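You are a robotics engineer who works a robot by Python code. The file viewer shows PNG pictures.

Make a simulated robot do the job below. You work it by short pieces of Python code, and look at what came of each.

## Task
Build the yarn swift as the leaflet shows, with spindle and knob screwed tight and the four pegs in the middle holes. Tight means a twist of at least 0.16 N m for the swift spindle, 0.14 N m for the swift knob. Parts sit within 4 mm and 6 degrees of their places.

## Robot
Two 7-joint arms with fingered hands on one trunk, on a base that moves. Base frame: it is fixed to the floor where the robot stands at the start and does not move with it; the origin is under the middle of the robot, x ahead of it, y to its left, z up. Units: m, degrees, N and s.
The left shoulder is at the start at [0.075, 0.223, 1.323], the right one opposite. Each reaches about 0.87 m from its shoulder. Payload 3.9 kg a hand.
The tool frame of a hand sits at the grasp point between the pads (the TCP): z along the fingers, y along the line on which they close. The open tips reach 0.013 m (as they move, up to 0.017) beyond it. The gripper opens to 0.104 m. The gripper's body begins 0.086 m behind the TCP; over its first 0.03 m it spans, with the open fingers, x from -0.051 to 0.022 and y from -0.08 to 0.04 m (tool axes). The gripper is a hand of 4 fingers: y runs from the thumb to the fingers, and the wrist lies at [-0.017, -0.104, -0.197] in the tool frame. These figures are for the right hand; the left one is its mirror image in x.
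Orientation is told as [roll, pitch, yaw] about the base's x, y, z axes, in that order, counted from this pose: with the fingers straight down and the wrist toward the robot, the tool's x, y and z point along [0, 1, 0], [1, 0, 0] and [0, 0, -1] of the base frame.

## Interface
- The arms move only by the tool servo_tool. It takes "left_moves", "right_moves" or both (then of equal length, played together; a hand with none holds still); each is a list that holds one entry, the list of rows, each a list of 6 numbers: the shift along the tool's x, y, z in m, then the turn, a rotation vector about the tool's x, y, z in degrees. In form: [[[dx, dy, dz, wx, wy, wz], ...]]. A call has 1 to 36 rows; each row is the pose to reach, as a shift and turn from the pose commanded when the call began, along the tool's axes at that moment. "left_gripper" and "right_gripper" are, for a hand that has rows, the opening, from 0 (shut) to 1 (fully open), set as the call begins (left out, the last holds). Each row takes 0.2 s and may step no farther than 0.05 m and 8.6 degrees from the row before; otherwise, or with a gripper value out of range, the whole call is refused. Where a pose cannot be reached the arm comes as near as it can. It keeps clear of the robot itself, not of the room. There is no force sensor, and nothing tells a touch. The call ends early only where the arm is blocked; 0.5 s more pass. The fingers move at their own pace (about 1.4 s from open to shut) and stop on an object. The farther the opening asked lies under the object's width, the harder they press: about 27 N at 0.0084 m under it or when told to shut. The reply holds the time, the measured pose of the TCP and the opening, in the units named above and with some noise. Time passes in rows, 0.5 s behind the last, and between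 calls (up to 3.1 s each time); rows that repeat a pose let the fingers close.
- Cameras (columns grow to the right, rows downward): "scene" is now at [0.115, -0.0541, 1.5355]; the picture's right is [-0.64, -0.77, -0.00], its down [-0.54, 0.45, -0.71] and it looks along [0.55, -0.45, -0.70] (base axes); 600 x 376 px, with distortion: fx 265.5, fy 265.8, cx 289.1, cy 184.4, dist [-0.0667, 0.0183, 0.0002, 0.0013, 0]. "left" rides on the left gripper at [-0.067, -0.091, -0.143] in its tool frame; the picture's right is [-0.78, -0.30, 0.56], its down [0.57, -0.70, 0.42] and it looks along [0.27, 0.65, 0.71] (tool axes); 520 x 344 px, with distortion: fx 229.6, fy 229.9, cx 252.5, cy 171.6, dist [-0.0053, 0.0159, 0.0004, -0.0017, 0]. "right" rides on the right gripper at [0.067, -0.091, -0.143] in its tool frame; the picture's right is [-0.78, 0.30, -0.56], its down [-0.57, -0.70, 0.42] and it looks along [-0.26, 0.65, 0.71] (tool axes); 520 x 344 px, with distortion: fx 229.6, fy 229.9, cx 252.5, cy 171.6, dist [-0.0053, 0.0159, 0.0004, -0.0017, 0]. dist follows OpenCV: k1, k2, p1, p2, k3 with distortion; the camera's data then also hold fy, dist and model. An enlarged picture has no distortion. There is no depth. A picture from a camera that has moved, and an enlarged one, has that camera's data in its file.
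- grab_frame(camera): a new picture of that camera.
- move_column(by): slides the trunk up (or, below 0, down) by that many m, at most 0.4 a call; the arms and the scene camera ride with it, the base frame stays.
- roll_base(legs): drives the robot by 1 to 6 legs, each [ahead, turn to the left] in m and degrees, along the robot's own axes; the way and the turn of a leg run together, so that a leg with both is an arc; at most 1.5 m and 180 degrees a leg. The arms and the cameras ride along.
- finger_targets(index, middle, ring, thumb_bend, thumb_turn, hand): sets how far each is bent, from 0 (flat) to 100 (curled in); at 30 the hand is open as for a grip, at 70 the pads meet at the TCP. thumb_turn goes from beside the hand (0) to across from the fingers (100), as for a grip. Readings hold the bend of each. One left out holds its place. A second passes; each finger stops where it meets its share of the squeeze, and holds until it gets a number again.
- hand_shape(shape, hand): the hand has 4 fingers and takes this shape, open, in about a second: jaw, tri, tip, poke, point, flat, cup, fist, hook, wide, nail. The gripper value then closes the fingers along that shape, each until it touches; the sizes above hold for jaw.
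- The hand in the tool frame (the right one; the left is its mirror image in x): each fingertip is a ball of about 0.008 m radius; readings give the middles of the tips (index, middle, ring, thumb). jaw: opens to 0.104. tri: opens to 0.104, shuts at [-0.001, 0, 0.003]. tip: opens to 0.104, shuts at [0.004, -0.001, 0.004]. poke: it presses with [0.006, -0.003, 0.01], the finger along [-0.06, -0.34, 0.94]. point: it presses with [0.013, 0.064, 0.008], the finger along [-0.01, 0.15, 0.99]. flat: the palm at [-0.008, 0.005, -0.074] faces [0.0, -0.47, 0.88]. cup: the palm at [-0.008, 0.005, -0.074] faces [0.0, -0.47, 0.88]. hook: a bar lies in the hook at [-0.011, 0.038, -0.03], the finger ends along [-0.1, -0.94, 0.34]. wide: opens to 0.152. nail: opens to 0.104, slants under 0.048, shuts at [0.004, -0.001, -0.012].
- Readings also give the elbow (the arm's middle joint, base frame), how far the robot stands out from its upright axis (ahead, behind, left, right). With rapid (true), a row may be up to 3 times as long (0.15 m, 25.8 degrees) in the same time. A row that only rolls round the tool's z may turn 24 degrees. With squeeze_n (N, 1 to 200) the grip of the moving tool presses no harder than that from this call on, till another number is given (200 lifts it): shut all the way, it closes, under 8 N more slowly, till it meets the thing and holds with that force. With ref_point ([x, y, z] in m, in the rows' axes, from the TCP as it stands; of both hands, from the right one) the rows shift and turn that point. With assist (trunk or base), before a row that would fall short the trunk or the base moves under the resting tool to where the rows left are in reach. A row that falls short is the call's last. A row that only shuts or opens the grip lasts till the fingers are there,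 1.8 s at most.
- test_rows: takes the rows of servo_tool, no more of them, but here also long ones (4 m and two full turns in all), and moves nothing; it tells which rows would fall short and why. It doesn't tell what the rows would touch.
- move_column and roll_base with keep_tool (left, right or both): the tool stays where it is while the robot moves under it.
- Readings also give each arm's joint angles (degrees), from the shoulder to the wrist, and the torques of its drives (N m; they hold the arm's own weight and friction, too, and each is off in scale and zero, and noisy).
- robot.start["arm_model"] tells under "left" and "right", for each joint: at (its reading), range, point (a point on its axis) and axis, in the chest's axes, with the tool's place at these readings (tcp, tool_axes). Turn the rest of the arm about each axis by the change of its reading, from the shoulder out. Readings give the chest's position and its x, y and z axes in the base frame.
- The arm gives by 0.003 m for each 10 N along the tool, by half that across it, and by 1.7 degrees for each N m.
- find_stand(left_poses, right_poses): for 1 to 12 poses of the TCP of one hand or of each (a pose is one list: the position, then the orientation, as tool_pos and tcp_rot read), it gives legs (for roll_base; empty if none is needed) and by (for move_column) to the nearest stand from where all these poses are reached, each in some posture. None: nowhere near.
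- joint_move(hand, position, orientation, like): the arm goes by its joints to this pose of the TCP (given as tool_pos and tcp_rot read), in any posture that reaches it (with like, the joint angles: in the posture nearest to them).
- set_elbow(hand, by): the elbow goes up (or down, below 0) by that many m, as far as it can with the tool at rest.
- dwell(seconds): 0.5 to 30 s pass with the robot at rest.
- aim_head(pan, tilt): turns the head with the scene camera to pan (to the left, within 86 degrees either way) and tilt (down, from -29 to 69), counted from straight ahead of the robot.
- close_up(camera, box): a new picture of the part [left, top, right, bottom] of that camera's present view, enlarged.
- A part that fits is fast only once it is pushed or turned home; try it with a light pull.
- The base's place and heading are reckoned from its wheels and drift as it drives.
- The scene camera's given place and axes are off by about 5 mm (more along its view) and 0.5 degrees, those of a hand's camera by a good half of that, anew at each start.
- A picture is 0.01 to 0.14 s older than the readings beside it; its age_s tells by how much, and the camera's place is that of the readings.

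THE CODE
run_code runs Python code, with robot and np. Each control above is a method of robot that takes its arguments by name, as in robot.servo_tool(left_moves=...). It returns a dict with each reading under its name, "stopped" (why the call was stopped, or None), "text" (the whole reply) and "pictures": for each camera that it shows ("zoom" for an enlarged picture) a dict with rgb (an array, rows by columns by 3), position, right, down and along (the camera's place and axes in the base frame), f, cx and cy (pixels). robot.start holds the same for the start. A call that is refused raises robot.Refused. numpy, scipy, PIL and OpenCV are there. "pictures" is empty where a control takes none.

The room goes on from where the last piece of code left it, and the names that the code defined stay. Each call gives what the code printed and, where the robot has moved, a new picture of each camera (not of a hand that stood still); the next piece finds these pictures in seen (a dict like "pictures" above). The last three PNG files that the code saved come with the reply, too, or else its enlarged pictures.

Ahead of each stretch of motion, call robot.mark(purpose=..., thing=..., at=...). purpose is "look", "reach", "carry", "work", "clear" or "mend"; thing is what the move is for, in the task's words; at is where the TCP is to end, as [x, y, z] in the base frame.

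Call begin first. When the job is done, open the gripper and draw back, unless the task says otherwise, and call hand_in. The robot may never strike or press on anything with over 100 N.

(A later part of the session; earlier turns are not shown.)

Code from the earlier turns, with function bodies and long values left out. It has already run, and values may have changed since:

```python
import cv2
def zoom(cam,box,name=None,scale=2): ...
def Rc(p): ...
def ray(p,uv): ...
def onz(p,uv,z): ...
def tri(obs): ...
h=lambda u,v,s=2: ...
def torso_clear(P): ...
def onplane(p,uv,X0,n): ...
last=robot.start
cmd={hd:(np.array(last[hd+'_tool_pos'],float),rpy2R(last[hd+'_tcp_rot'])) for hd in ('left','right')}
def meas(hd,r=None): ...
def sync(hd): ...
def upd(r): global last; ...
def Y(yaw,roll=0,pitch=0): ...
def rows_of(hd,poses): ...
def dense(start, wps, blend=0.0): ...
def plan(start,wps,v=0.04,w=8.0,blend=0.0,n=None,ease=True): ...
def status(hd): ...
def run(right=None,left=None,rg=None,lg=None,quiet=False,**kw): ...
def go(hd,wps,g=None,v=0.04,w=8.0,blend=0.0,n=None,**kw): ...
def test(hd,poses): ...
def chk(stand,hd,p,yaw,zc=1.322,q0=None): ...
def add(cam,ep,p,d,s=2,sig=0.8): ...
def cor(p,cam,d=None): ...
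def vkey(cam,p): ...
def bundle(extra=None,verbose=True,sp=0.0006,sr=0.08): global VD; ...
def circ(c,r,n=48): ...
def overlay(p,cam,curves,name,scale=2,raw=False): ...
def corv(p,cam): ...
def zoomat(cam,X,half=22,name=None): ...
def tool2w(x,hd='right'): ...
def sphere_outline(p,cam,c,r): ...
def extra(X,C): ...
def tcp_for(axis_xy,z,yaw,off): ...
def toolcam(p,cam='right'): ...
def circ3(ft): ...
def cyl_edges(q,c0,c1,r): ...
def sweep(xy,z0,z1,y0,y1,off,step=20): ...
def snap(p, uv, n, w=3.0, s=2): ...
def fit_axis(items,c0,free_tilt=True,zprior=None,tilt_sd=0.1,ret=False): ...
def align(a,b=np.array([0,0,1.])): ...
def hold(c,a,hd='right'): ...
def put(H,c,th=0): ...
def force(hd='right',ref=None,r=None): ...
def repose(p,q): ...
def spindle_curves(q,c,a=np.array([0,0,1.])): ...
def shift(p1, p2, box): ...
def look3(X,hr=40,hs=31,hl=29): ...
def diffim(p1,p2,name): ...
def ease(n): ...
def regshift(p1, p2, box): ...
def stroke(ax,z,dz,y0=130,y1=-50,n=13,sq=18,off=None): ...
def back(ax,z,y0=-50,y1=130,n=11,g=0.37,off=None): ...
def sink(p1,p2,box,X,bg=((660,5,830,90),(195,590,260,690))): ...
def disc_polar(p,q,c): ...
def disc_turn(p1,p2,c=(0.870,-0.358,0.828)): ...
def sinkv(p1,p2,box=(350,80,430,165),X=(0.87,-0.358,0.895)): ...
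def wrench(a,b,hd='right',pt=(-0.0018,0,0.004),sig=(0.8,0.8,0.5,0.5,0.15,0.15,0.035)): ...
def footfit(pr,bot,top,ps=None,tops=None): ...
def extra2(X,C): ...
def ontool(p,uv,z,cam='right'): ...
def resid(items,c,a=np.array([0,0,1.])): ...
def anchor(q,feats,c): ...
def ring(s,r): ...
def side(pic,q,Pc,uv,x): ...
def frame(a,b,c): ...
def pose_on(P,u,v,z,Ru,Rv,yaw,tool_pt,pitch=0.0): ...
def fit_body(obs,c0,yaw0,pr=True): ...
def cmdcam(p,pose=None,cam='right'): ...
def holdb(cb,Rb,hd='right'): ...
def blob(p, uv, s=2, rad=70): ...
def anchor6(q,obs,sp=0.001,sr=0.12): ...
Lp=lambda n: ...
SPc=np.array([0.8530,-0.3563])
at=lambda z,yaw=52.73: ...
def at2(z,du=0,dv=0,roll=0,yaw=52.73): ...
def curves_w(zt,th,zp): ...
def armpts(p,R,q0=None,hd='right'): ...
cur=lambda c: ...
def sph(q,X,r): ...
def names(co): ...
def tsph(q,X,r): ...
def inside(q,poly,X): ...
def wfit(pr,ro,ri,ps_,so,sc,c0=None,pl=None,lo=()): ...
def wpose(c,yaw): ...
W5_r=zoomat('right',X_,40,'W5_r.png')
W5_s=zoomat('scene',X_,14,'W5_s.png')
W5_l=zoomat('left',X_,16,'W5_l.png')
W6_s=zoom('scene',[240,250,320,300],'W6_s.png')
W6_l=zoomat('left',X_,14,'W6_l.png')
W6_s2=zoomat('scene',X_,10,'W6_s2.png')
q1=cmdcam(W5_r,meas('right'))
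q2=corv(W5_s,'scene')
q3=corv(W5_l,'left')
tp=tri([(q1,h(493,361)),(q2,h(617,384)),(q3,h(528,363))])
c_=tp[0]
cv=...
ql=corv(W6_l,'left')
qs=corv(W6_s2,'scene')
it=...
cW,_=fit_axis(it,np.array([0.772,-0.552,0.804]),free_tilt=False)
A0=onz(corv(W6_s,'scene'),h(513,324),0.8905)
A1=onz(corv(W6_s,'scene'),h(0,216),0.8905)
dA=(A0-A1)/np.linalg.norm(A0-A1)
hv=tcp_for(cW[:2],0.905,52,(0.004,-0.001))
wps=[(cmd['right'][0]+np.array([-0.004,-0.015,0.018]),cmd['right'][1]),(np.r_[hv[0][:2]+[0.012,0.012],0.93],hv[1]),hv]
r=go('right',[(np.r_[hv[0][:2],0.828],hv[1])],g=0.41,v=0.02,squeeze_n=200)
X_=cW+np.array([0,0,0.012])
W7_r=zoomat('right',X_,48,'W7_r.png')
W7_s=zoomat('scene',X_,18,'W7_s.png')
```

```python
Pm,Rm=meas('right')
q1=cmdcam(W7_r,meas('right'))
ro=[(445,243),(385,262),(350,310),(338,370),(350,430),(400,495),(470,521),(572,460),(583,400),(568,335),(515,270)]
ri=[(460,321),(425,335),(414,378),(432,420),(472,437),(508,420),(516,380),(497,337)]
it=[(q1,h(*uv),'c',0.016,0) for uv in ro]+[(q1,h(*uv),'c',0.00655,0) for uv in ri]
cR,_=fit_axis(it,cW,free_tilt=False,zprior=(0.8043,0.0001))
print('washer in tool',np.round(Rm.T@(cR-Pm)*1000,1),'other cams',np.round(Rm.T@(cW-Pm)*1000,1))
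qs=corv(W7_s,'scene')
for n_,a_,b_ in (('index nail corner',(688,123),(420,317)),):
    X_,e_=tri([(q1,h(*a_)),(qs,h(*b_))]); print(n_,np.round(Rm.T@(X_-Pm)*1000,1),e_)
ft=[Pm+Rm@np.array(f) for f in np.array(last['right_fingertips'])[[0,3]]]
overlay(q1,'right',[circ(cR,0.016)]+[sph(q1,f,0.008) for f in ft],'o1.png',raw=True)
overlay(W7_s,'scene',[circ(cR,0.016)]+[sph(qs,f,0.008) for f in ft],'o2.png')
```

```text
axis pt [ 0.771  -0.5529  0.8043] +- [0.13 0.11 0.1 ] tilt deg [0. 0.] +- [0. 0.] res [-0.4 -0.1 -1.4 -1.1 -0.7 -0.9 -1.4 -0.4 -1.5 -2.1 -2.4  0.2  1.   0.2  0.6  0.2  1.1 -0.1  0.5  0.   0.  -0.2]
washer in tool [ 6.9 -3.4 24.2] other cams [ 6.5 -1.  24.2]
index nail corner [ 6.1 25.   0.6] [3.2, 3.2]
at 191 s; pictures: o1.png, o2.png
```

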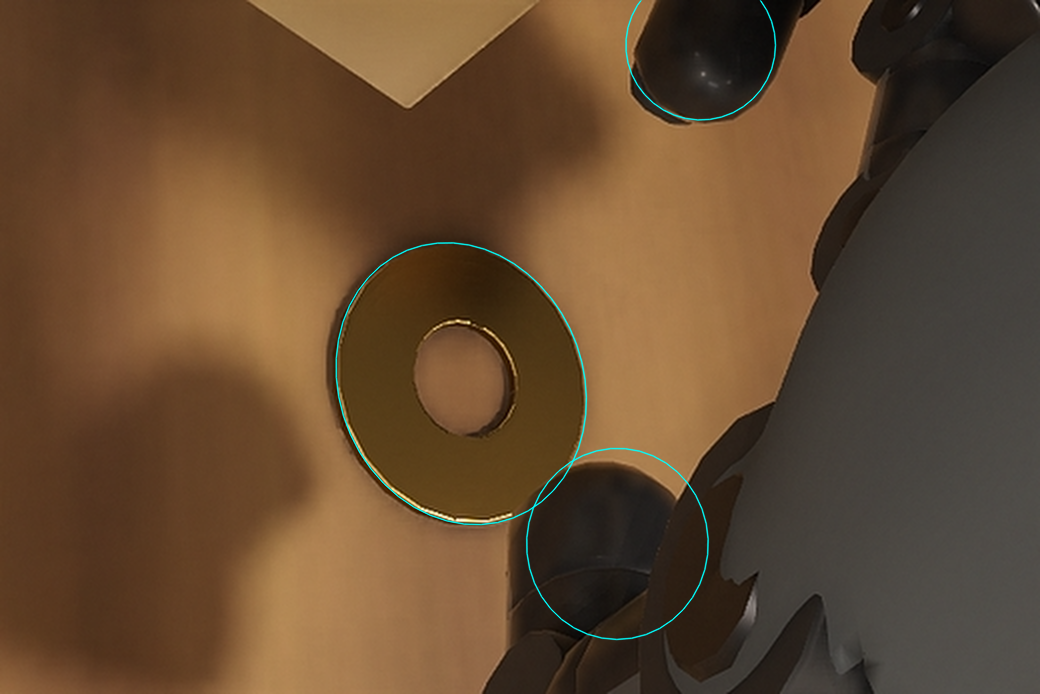

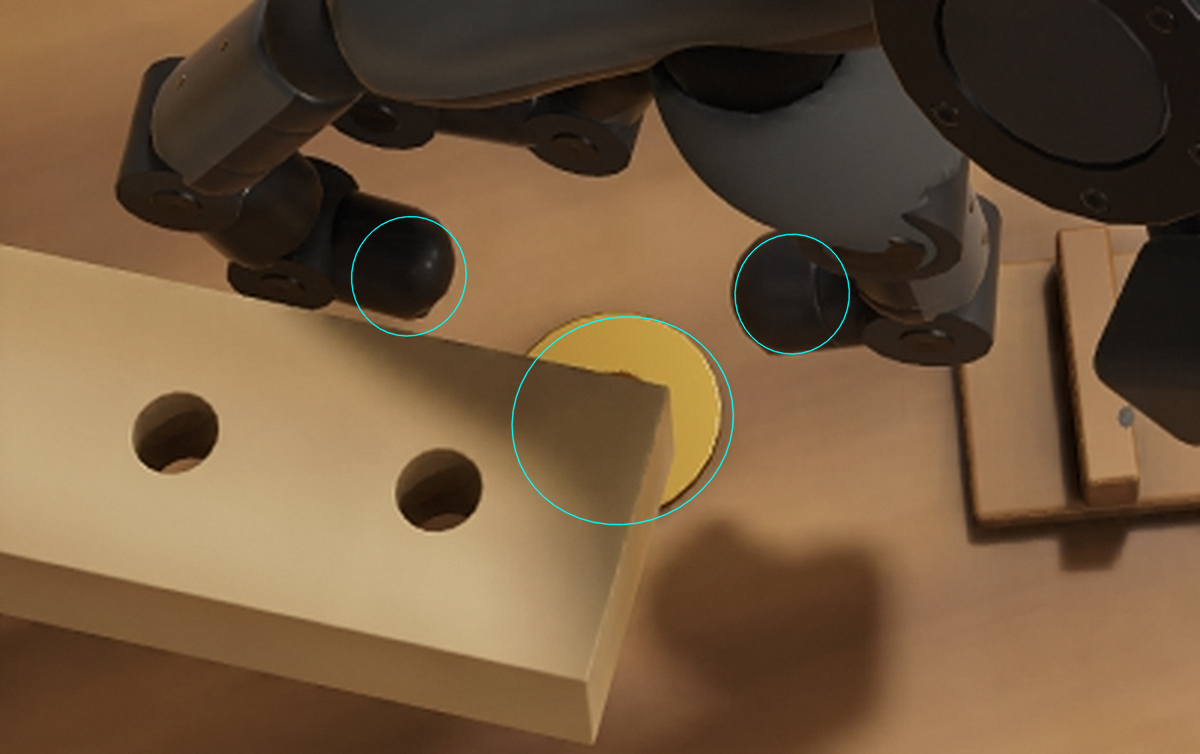

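```python
pc,Rc0=cmd['right']
pN=pc+Rc0@np.array([0.0013,-0.0006,0]); pN[2]=0.8015
robot.mark(purpose='reach',thing='washer',at=[float(pN[0]),float(pN[1]),0.797])
r=run(right=[(np.r_[pN[:2],z_],Rc0) for z_ in (0.821,0.811,0.804,0.8015)])
print(r['right_fingertips'],r['right_grip_width'],r['right_joint torques']); N0=dict(r)
X_=cW+np.array([0,0,0.003])
W8_r=zoomat('right',X_,46,'W8_r.png');W8_s=zoomat('scene',X_,14,'W8_s.png');W8_l=zoomat('left',X_,24,'W8_l.png')
```

```text
right t 192.1 pos [ 0.7762 -0.553   0.8025] rot [-0.1, -0.1, 52.0] err mm [ 1.1 -0.3  1. ] deg [ 0.02 -0.14 -0.  ] w 0.0427 q [-12.9, 37.3, -20.1, 108.0, 41.6, -45.9, -20.2] elbow [0.4164, -0.789, 1.086]
[[0.0101, 0.0284, -0.012], [-0.0107, -0.0026, -0.0461], [-0.0301, -0.0073, -0.0539], [-0.0002, -0.03, -0.0135]] 0.0427 [6.49, 4.08, 4.54, 6.85, -0.53, 0.81, 0.04]
at 192 s; pictures: scene, right, W8_r.png, W8_s.png, W8_l.png
```

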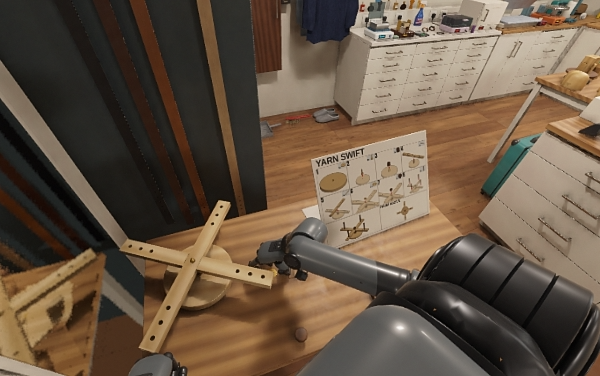

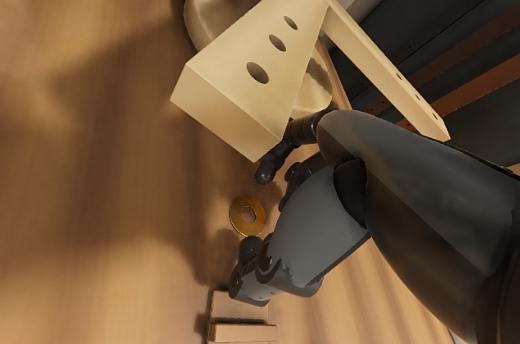

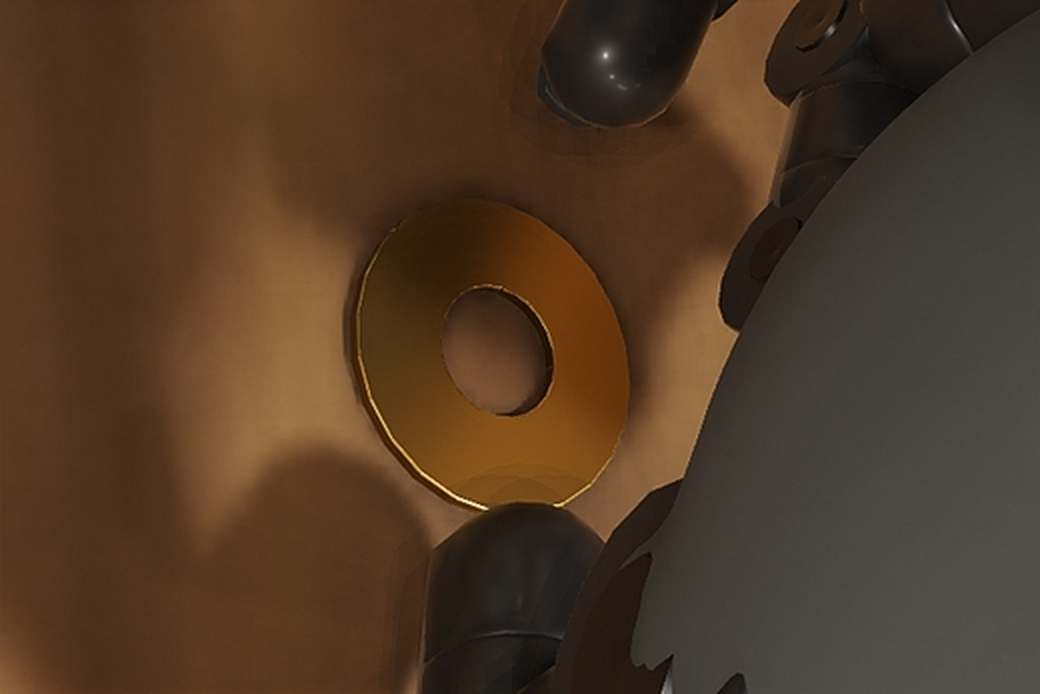

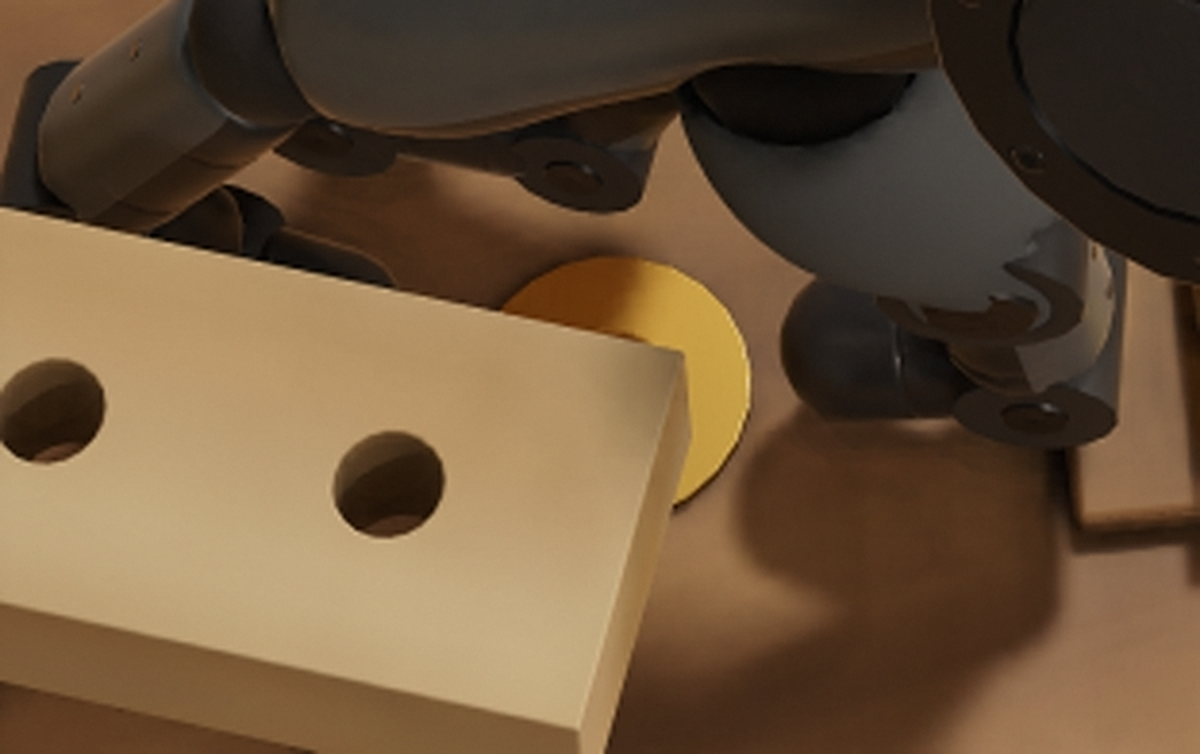

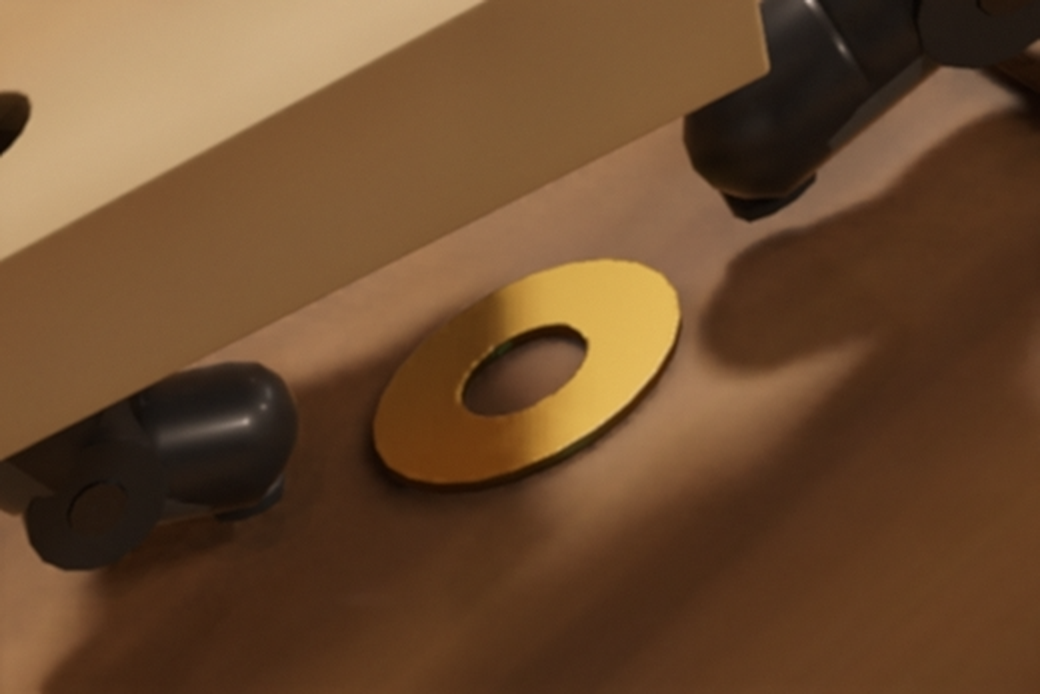

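```python
Pm,Rm=meas('right')
q1=cmdcam(W8_r,meas('right'));ql=corv(W8_l,'left');qs=corv(W8_s,'scene')
ro=[(470,197),(400,222),(363,280),(360,350),(385,425),(425,478),(485,507),(585,490),(620,440),(629,380),(610,300),(555,225)]
ri=[(490,286),(455,300),(441,345),(462,395),(505,415),(543,398),(553,358),(533,305)]
it=[(q1,h(*uv),'c',0.016,0) for uv in ro]+[(q1,h(*uv),'c',0.00655,0) for uv in ri]
cR,_=fit_axis(it,cW,free_tilt=False,zprior=(0.8043,0.0001))
cR2,_=fit_axis(it,cW,free_tilt=False)
print('washer in tool',np.round(Rm.T@(cR-Pm)*1000,1),np.round(Rm.T@(cR2-Pm)*1000,1),'other cams',np.round(Rm.T@(cW-Pm)*1000,1))
ft=[Pm+Rm@np.array(f) for f in np.array(last['right_fingertips'])[[0,3]]]
mk=[]
for f in ft:
    mk+=[sph(ql,f,0.008),np.array([f,np.r_[f[:2],0.8027]]),circ(np.r_[f[:2],0.8027],0.002)]
overlay(W8_l,'left',[circ(cW,0.016)]+mk,'o1.png')
mk=[]
for f in ft:
    mk+=[sph(q1,f,0.008),np.array([f,np.r_[f[:2],0.8027]]),circ(np.r_[f[:2],0.8027],0.002)]
overlay(q1,'right',[circ(cR,0.016)]+mk,'o2.png',raw=True)
for n_,a_,b_ in (('index nail corner +x',(548,105),(278,502)),('index nail corner -x',(585,126),(284,480))):
    X_,e_=tri([(q1,h(*a_)),(ql,h(*b_))]); print(n_,X_,np.round(Rm.T@(X_-Pm)*1000,1),e_)
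```

```text
axis pt [ 0.7698 -0.5516  0.8043] +- [0.13 0.1  0.11] tilt deg [ 0. -0.] +- [0. 0.] res [-1.1 -1.3 -0.9 -1.6 -1.2  0.2 -1.5 -0.8 -0.8 -1.1 -0.9  1.  -0.8 -0.3  0.6  1.2 -0.  -0.2 -0.8  0.6  0.  -0.  -0.4]
axis pt [ 0.771  -0.5512  0.8026] +- [0.46 0.16 0.61] tilt deg [-0. -0.] +- [0. 0.] res [-0.1 -0.3 -0.  -0.8 -0.4  0.9 -0.7  0.1  0.1 -0.3 -0.1  1.9 -0.3  0.2  0.9  1.4  0.2  0.1 -0.4  1.  -0.  -0. ]
washer in tool [ 5.9 -2.8 -1.8] [ 5.2 -1.8 -0.1] other cams [ 3.8 -0.8 -1.8]
index nail corner +x [ 0.7836 -0.5262  0.8063] [10.6 25.7 -3.8] [1.1, 1.1]
index nail corner -x [ 0.7866 -0.5292  0.8065] [ 6.4 25.2 -4. ] [0.3, 0.3]
at 192 s; pictures: o1.png, o2.png
```

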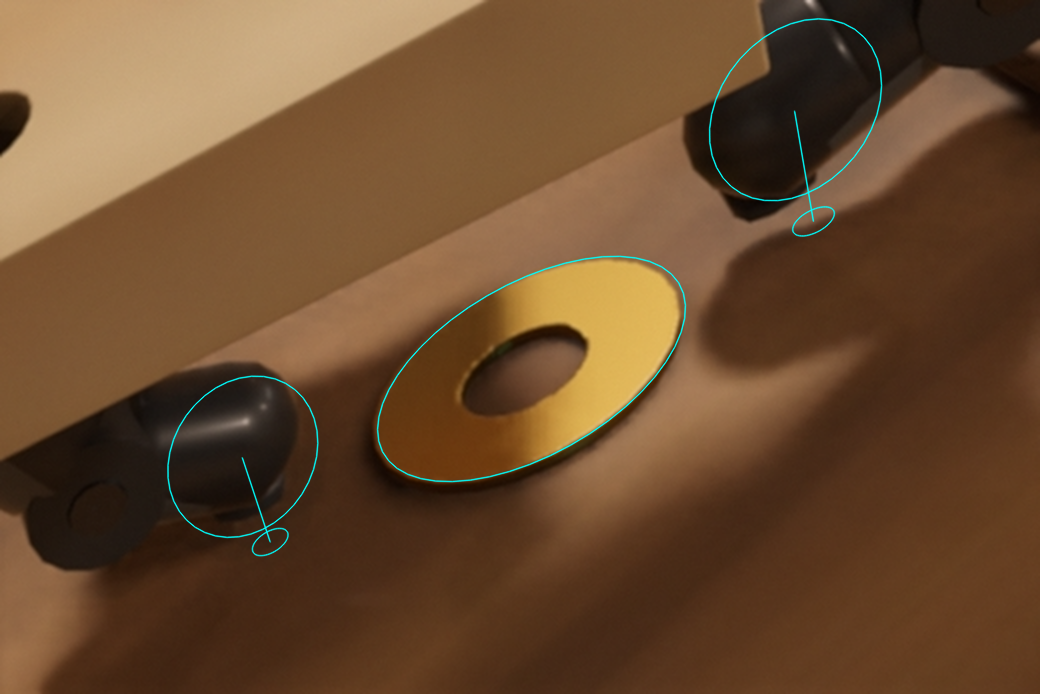

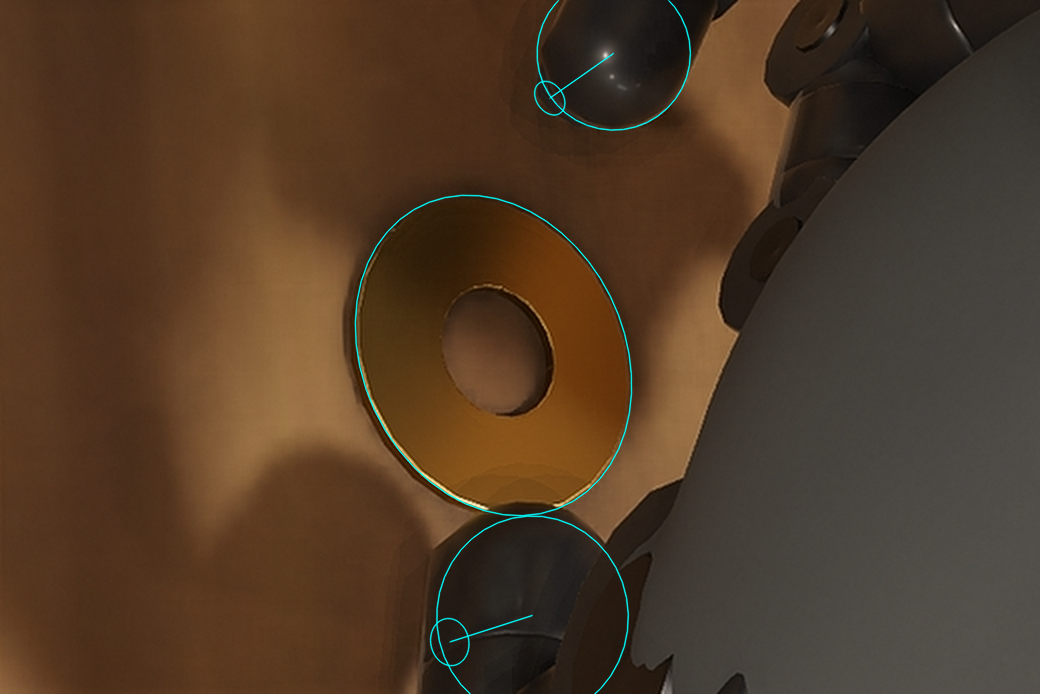

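```python
def onx(q,uv,x0):
    o,d=ray(q,h(*uv)); o=Rm.T@(o-Pm); d=Rm.T@d; X=o+d*(x0-o[0])/d[0]; return np.round(X*1000,1),round((Pm+Rm@X)[2],4)
for x0 in (0.0,0.001,0.002): print(x0,onx(ql,(722,192),x0-0.003),onx(ql,(750,220),x0+0.003))
print('index',onx(ql,(284,480),0.0064),onx(ql,(278,502),0.012))
r=run(right=[(np.r_[pN[:2],z_],Rc0) for z_ in (0.7985,0.7963)])
print(r['right_fingertips'],r['right_grip_width']); wrench(r,N0)
W9_r=zoomat('right',X_,46,'W9_r.png');W9_l=zoomat('left',X_,24,'W9_l.png')
```

```text
0.0 (array([ -3. , -22.5,  -6.6]), np.float64(0.809)) (array([  3. , -24.2,  -6. ]), np.float64(0.8085))
0.001 (array([ -2. , -22.4,  -7.2]), np.float64(0.8097)) (array([  4. , -24.1,  -6.7]), np.float64(0.8092))
0.002 (array([ -1. , -22.4,  -7.9]), np.float64(0.8104)) (array([  5. , -24.1,  -7.4]), np.float64(0.8099))
index (array([ 6.4, 25.3, -4.2]), np.float64(0.8068)) (array([12. , 26.2, -5.9]), np.float64(0.8084))
right t 192.7 pos [ 0.7773 -0.5535  0.7967] rot [0.0, -0.1, 52.0] err mm [ 2.2 -0.8  0.4] deg [ 0.08 -0.06 -0.  ] w 0.0427 q [-12.7, 37.0, -20.5, 107.0, 41.7, -45.3, -20.6] elbow [0.4175, -0.7865, 1.0847]
[[0.0101, 0.0284, -0.012], [-0.0107, -0.0026, -0.0461], [-0.0301, -0.0073, -0.0539], [-0.0002, -0.03, -0.0135]] 0.0427
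dtau [-0.1   0.13  0.12 -0.09 -0.1   0.02 -0.02] 
F tool [-0.4 -0.   0.2] +- [0.8 1.2 1.7] T [-0.001 -0.005 -0.   ] +- [0.098 0.097 0.081] res [-0.13 -0.02 -0.05  0.04 -0.02  0.01  0.  ]
at 193 s; pictures: scene, right, W9_r.png, W9_l.png
```

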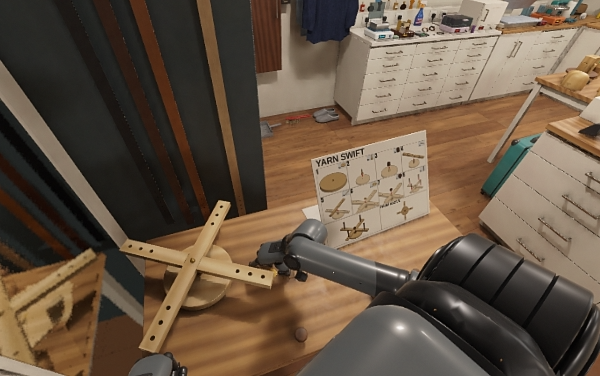

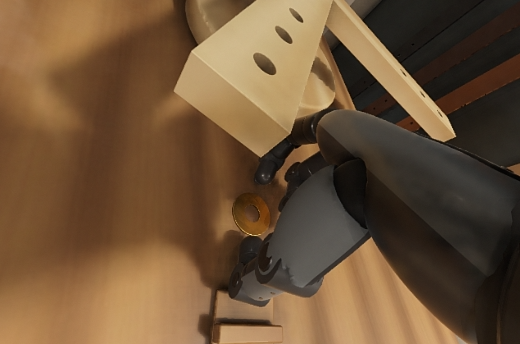

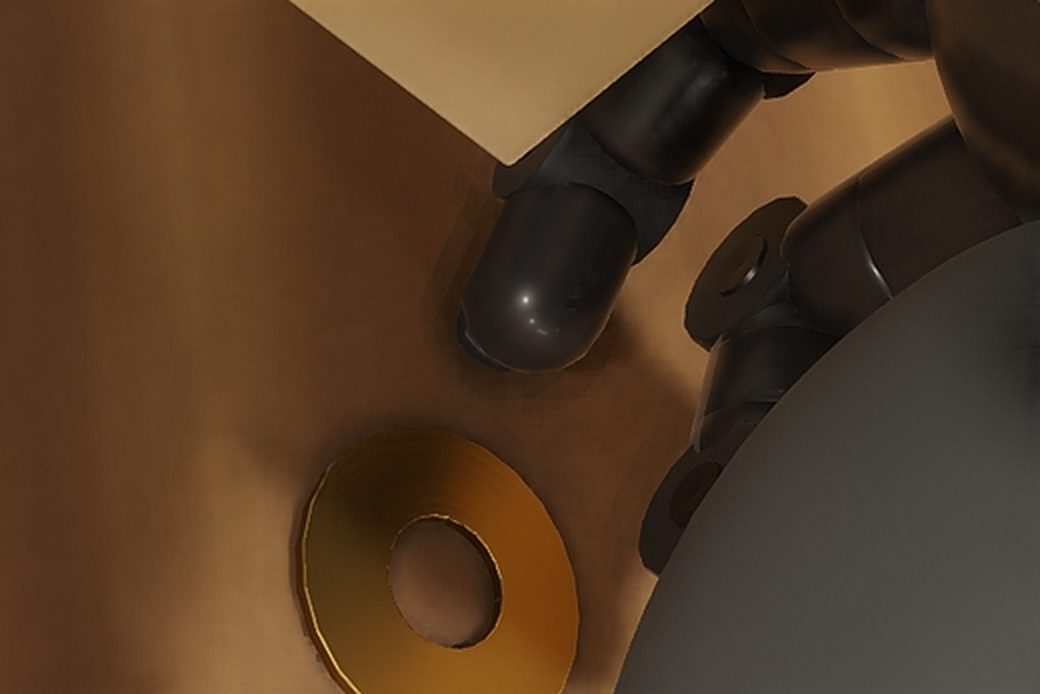

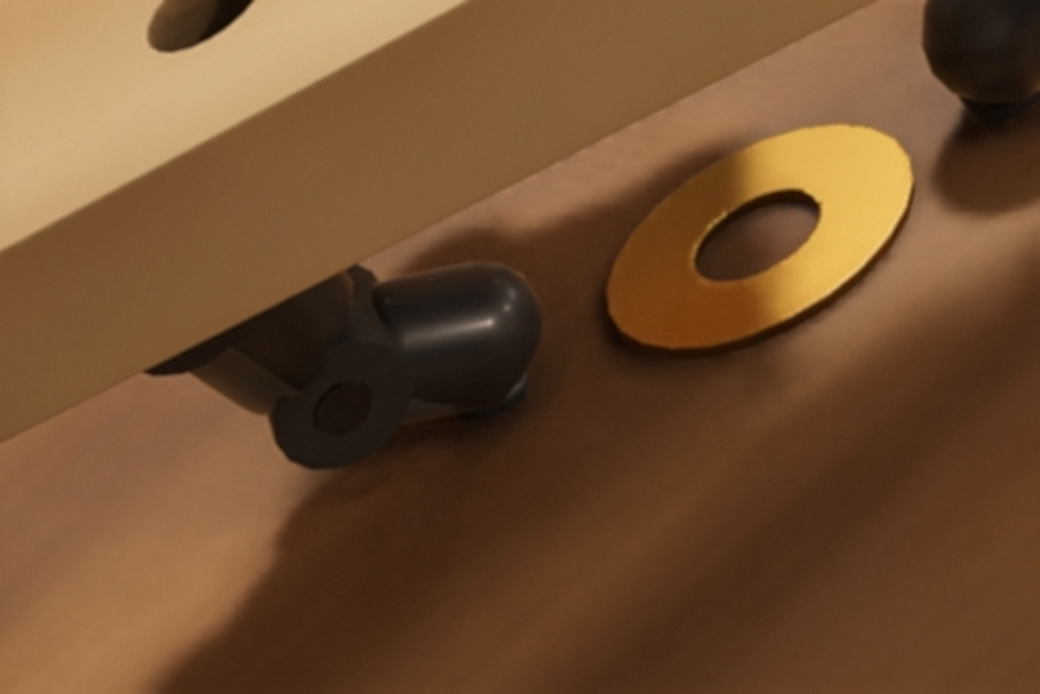

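```python
X_=cW+np.array([0,0,0.003])
r=run(right=[(np.r_[pN[:2],0.795],Rc0)])
print(r['right_fingertips'],r['right_grip_width']); wrench(r,N0)
WA_l=zoomat('left',X_,24,'WA_l.png')
diffim(W9_l,zoom('left',[0,0,10,10]) if False else W9_l,'d.png') if False else None
```

```text
right t 193.0 pos [ 0.7769 -0.5529  0.7962] rot [-0.1, -0.1, 52.0] err mm [ 1.8 -0.2  1.2] deg [ 0.02 -0.14 -0.  ] w 0.0427 q [-12.6, 36.9, -20.5, 106.8, 41.6, -45.2, -20.7] elbow [0.4175, -0.7865, 1.0847]
[[0.0101, 0.0284, -0.012], [-0.0107, -0.0026, -0.0461], [-0.0301, -0.0073, -0.0539], [-0.0002, -0.03, -0.0135]] 0.0427
dtau [-0.14  0.12  0.26 -0.2   0.09 -0.09  0.  ] 
F tool [ 0.1 -0.5 -0.2] +- [0.8 1.2 1.7] T [-0.008  0.018 -0.009] +- [0.098 0.097 0.081] res [ 0.07  0.01  0.27 -0.12  0.08 -0.   -0.  ]
at 193 s; pictures: scene, WA_l.png
```

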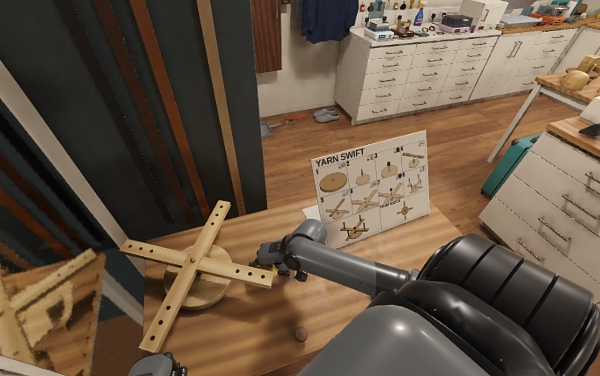

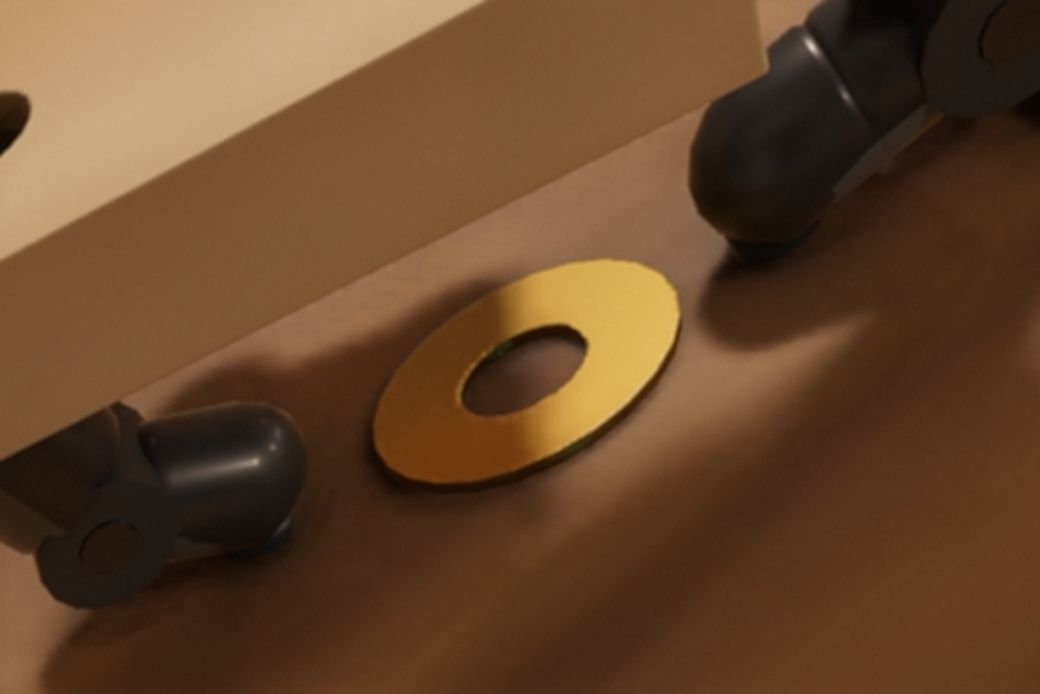

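```python
def rewarp(src,dst):
    Ks=np.array([[src['f'],0,src['cx']],[0,src['f'],src['cy']],[0,0,1]]);Kd=np.array([[dst['f'],0,dst['cx']],[0,dst['f'],dst['cy']],[0,0,1]])
    Hh=Kd@Rc(dst)@Rc(src).T@np.linalg.inv(Ks); return cv2.warpPerspective(src['rgb'],Hh,dst['rgb'].shape[1::-1],flags=cv2.INTER_CUBIC)
def tshift(a,b,box):
    x0,y0,x1,y1=[int(v_/2) for v_ in box]; A_=a[y0:y1,x0:x1].astype(np.float32).mean(2);B_=b.astype(np.float32).mean(2)
    m=30; X0=max(x0-m,0);Y0=max(y0-m,0);res=cv2.matchTemplate(B_[Y0:y1+m,X0:x1+m],A_,cv2.TM_CCOEFF_NORMED); _,mv,_,(i,j)=cv2.minMaxLoc(res)
    dx=(res[j,i-1]-res[j,i+1])/(2*(res[j,i-1]-2*res[j,i]+res[j,i+1]));dy=(res[j-1,i]-res[j+1,i])/(2*(res[j-1,i]-2*res[j,i]+res[j+1,i]))
    return np.round([2*(i+dx+X0-x0),2*(j+dy+Y0-y0),mv],2)
a8=rewarp(W8_l,WA_l);a9=rewarp(W9_l,WA_l);aA=WA_l['rgb']
for nm,box in (('washer',(380,270,680,480)),('index',(150,405,310,520)),('index joint',(50,500,170,605)),('thumb',(688,100,780,235))):
    print(nm,tshift(aA,a8,box),tshift(aA,a9,box))
```

```text
washer [0.49 0.6  0.97] [0.58 0.68 1.  ]
index [ -9.55 -39.14   0.85] [ 1.17 -3.99  0.99]
index joint [-12.46 -37.98   0.88] [-0.31 -3.2   0.9 ]
thumb [  9.57 -26.2    0.77] [-8.38 35.2   0.46]
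at 193 s; pictures: none, as the robot has not moved
```

```python
pG=np.r_[pN[:2],0.7943]
r=run(right=[(pG,Rc0),(pG,Rc0)],rg=0.0,squeeze_n=5)
print(r['right_fingertips'],r['right_grip_width']); wrench(r,N0)
WB_r=zoomat('right',X_,40,'WB_r.png');WB_l=zoomat('left',X_,24,'WB_l.png')
```

```text
right t 194.1 pos [ 0.7766 -0.5529  0.7958] rot [-0.1, -0.1, 52.0] err mm [ 1.5 -0.2  1.5] deg [ 0.02 -0.14 -0.  ] w 0.0253 q [-12.6, 36.9, -20.6, 106.7, 41.6, -45.1, -20.7] elbow [0.4175, -0.7865, 1.0847]
[[0.0087, 0.0174, -0.0121], [-0.0107, -0.0026, -0.0461], [-0.0301, -0.0073, -0.0539], [-0.0003, -0.0222, -0.013]] 0.0253
dtau [-1.09  0.71 -0.52 -0.4   0.08 -0.33  0.04] 
F tool [ 0.8 -1.6  0.1] +- [0.8 1.2 1.8] T [-0.004 -0.003  0.04 ] +- [0.098 0.097 0.081] res [-0.08  0.52 -0.16  0.04 -0.    0.03  0.  ]
at 194 s; pictures: scene, right, WB_r.png, WB_l.png
```

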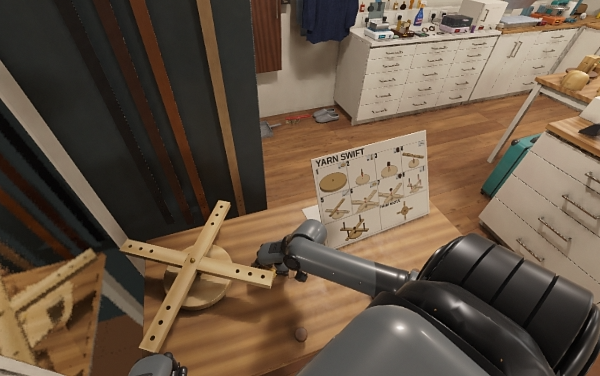

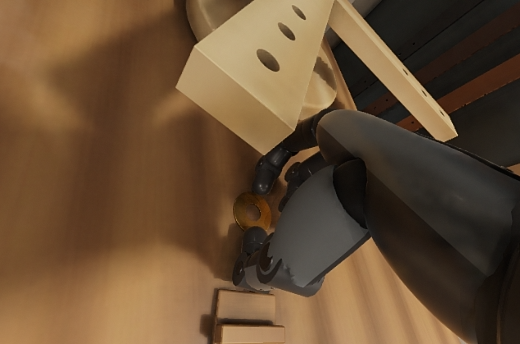

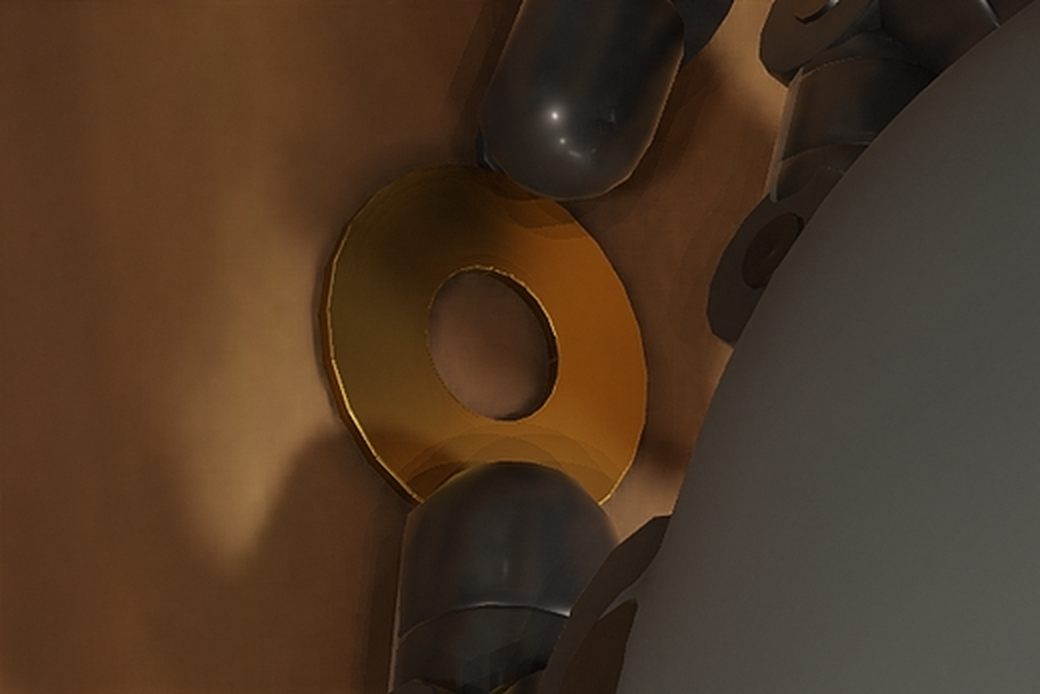

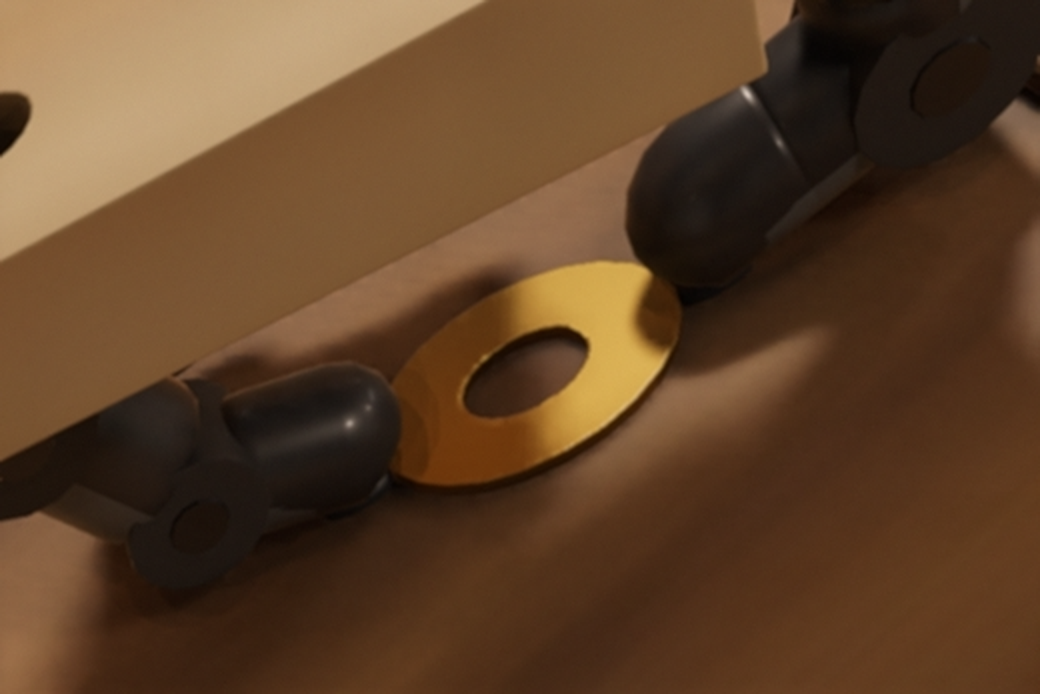

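```python
r=upd(robot.grab_frame(camera='right')); print(r.get('right_grip_width'),r.get('right_fingertips'),r.get('time_s'))
WC_l=zoomat('left',X_,24,'WC_l.png')
```

```text
None None None
at 194 s; pictures: WC_l.png
```

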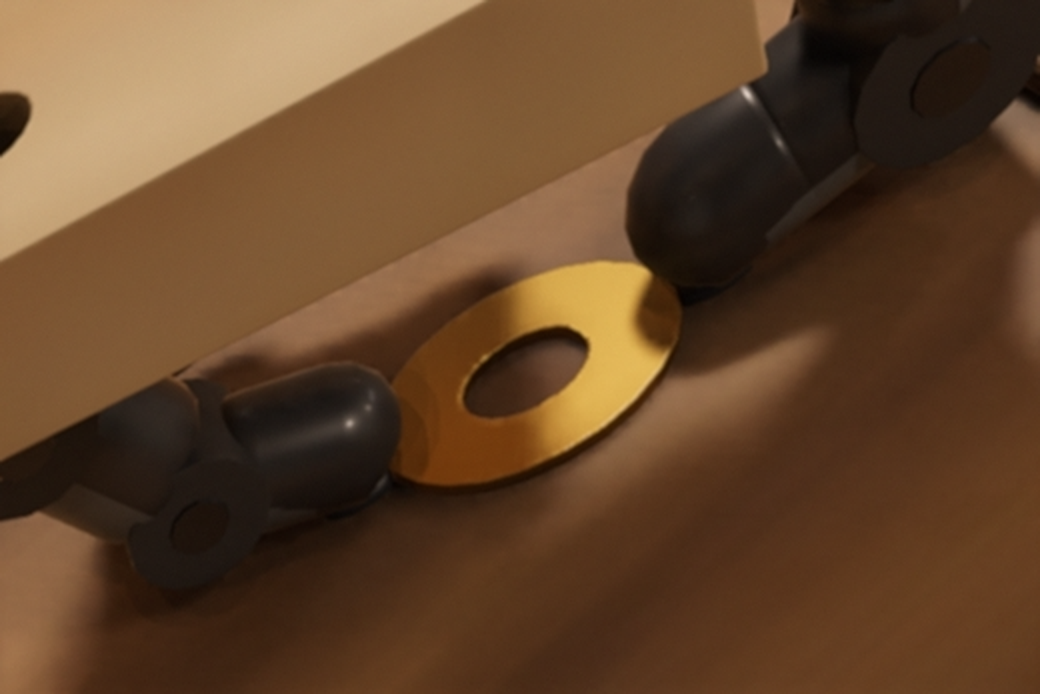

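```python
robot.mark(purpose='carry',thing='washer',at=[float(SPc[0]),float(SPc[1]),0.89])
r=run(right=[(pG+np.array([0,0,dz]),Rc0) for dz in (0.003,0.008,0.014)])
print(r['right_fingertips'],r['right_grip_width'])
X2=X_+np.array([0,0,0.006])
WD_r=zoomat('right',X2,44,'WD_r.png');WD_l=zoomat('left',X2,24,'WD_l.png')
```

```text
right t 195.2 pos [ 0.777  -0.553   0.8077] rot [-0.1, -0.1, 52.0] err mm [ 1.9 -0.3 -0.6] deg [ 0.02 -0.14 -0.  ] w 0.0227 q [-13.4, 36.8, -19.1, 109.1, 41.4, -47.2, -20.4] elbow [0.4139, -0.7877, 1.0862]
[[0.0085, 0.0177, -0.0124], [-0.0112, -0.0029, -0.0538], [-0.0295, -0.0064, -0.0629], [0.0001, -0.0221, -0.0128]] 0.0227
at 195 s; pictures: scene, right, WD_r.png, WD_l.png
```

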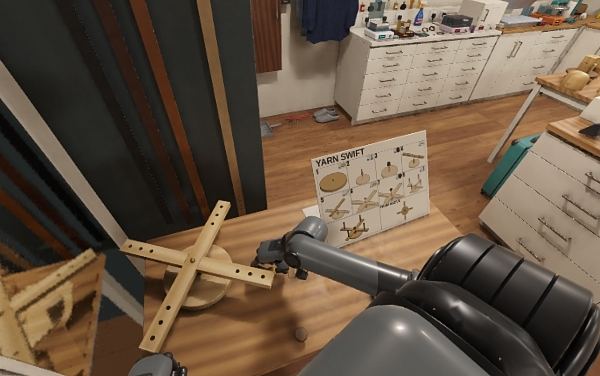

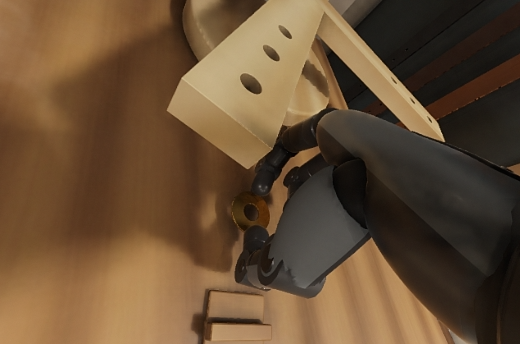

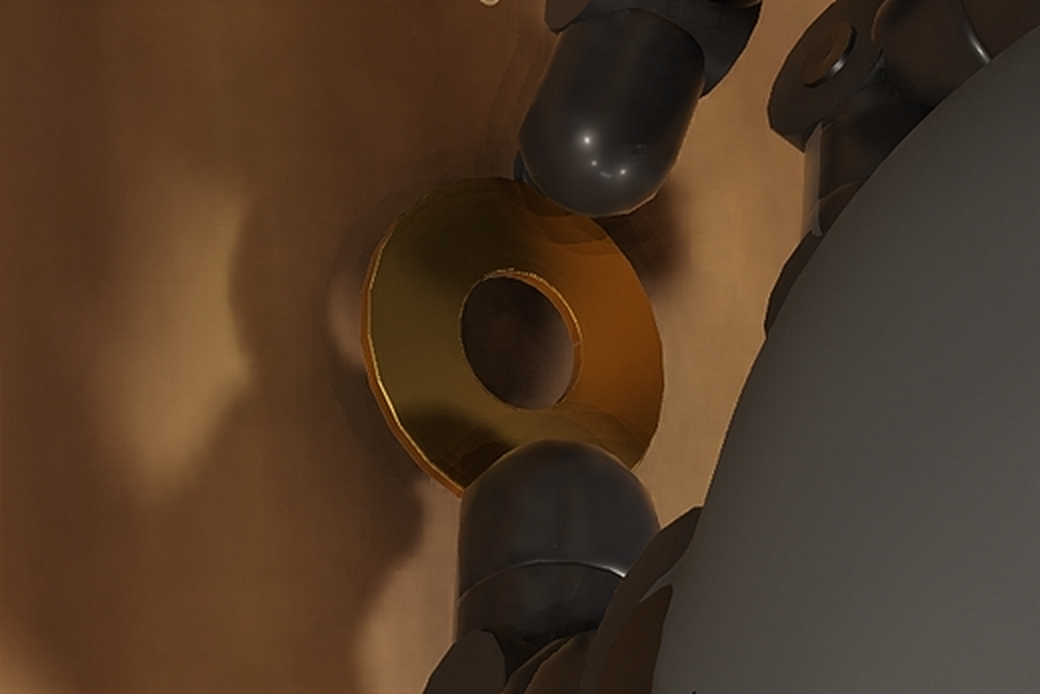

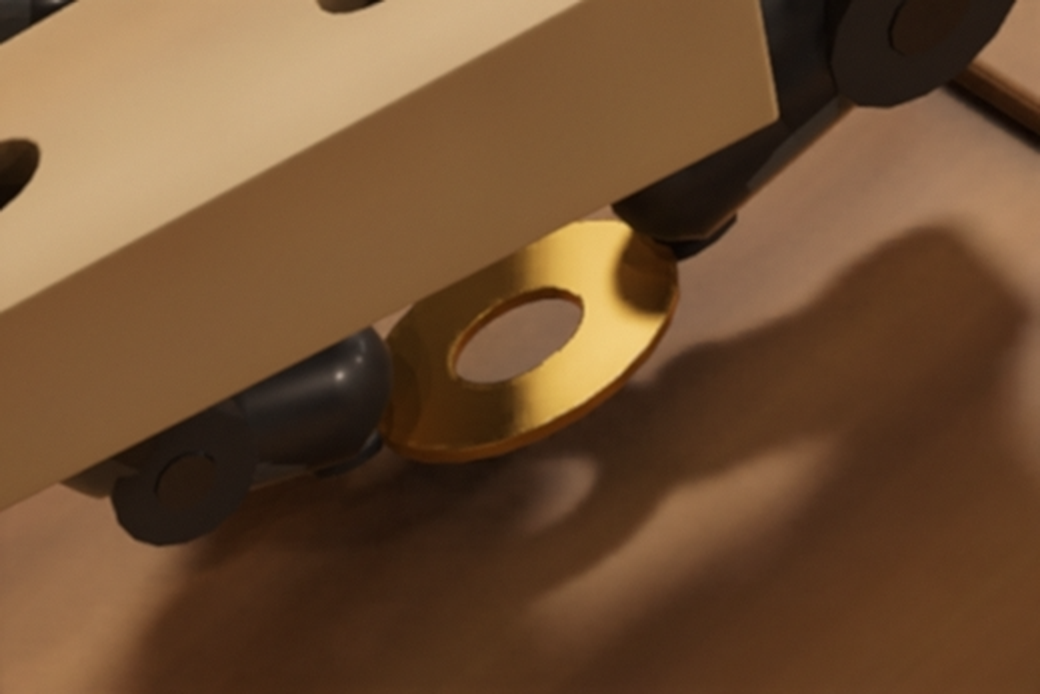

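```python
Pm,Rm=meas('right')
RW=0.0158
def wfit2(pr,ro,ri,pl=None,lo=(),li=(),ps_=None,so=(),si=(),c0=None):
    Pm,Rm=meas('right'); q1=cmdcam(pr,(Pm,Rm)); it=[(q1,h(*uv),'c',RW,0) for uv in ro]+[(q1,h(*uv),'c',0.00655,0) for uv in ri]
    if pl is not None:
        q3=corv(pl,'left'); it+=[(q3,h(*uv),'c',RW,0) for uv in lo]+[(q3,h(*uv),'c',0.00655,0) for uv in li]
    if ps_ is not None:
        q2=corv(ps_,'scene'); it+=[(q2,h(*uv),'c',RW,0) for uv in so]+[(q2,h(*uv),'c',0.00655,0) for uv in si]
    c,a=fit_axis(it,Pm+Rm@np.array([0.005,-0.001,-0.006]),free_tilt=True,tilt_sd=1)
    print('in tool mm',np.round(Rm.T@(c-Pm)*1000,1),'normal',np.round(np.degrees(Rm.T@a)[:2],1)); return c,a
ro=[(480,177),(430,190),(385,235),(370,290),(373,350),(400,425),(455,482),(645,455),(662,390),(660,330),(635,260),(600,222)]
ri=[(510,270),(475,282),(460,320),(470,365),(500,398),(535,409),(568,395),(581,350),(568,303),(540,277)]
c1_,a1_=wfit2(WD_r,ro,ri)
c2_,a2_=wfit2(WD_r,ro,ri,WD_l,[(600,220),(675,280),(650,345),(600,395),(520,436),(450,450),(395,440),(400,320)],[(550,288),(583,308),(555,355),(480,383),(450,362),(480,315)])
```

```text
axis pt [ 0.7697 -0.551   0.8149] +- [0.79 0.28 1.06] tilt deg [-2.25 -0.23] +- [1.02 1.  ] res [-1.   0.3  0.9 -0.4 -0.9  0.2 -0.4  0.4 -1.1  0.1  2.2  0.5 -0.8  0.7  0.2 -0.  -0.2  0.3  0.6 -1.1 -0.1 -0.2 -0.  -0. ]
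in tool mm [ 7.  -2.9 -7.2] normal [ 1.5 -1.5]
axis pt [ 0.7695 -0.551   0.8154] +- [0.22 0.09 0.27] tilt deg [-1.65 -0.31] +- [0.57 0.78] res [-1.5  0.   1.1  0.2 -0.1  1.   0.1  0.1 -1.4 -0.1  1.9  0.1 -1.2  0.8  0.8  0.7  0.4  0.4  0.3 -1.5 -0.6 -0.7  1.1 -7.8 -5.1 -2.6 -1.4 -0.   2.7
  6.3  1.3 -5.7 -4.2  1.6  8.1  6.  -0.  -0. ]
in tool mm [ 7.1 -3.1 -7.7] normal [ 1.  -1.2]
at 195 s; pictures: none, as the robot has not moved
```

```python
hv=tcp_for(SPc[:2]-np.array([0.0012,-0.0004]),0.9005,52,(0.006,-0.002))
robot.mark(purpose='carry',thing='washer',at=[float(x) for x in hv[0]])
wps=[(np.r_[pG[:2]+[0.002,0],0.912],Rc0),(np.r_[hv[0][:2],0.914],Rc0),hv]
r=go('right',wps,v=0.03,blend=0.018)
print(r['right_fingertips'],r['right_grip_width'])
X_=np.array([SPc[0],SPc[1],0.902])
WE_r=zoomat('right',X_,40,'WE_r.png');WE_s=zoomat('scene',X_,14,'WE_s.png');WE_l=zoomat('left',X_,16,'WE_l.png')
```

```text
right t 198.0 pos [ 0.8604 -0.359   0.9021] rot [-0.2, -0.1, 52.1] err mm [ 2.6 -1.   1.6] deg [-0.04 -0.22  0.1 ] w 0.0227 q [16.3, 22.5, -32.2, 99.0, 27.3, -62.4, 1.0] elbow [0.5451, -0.674, 1.0663]
[[0.0085, 0.0177, -0.0124], [-0.0109, -0.003, -0.0559], [-0.0303, -0.0054, -0.0636], [0.0001, -0.0221, -0.0128]] 0.0227
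at 198 s; pictures: scene, right, WE_r.png, WE_s.png, WE_l.png
```

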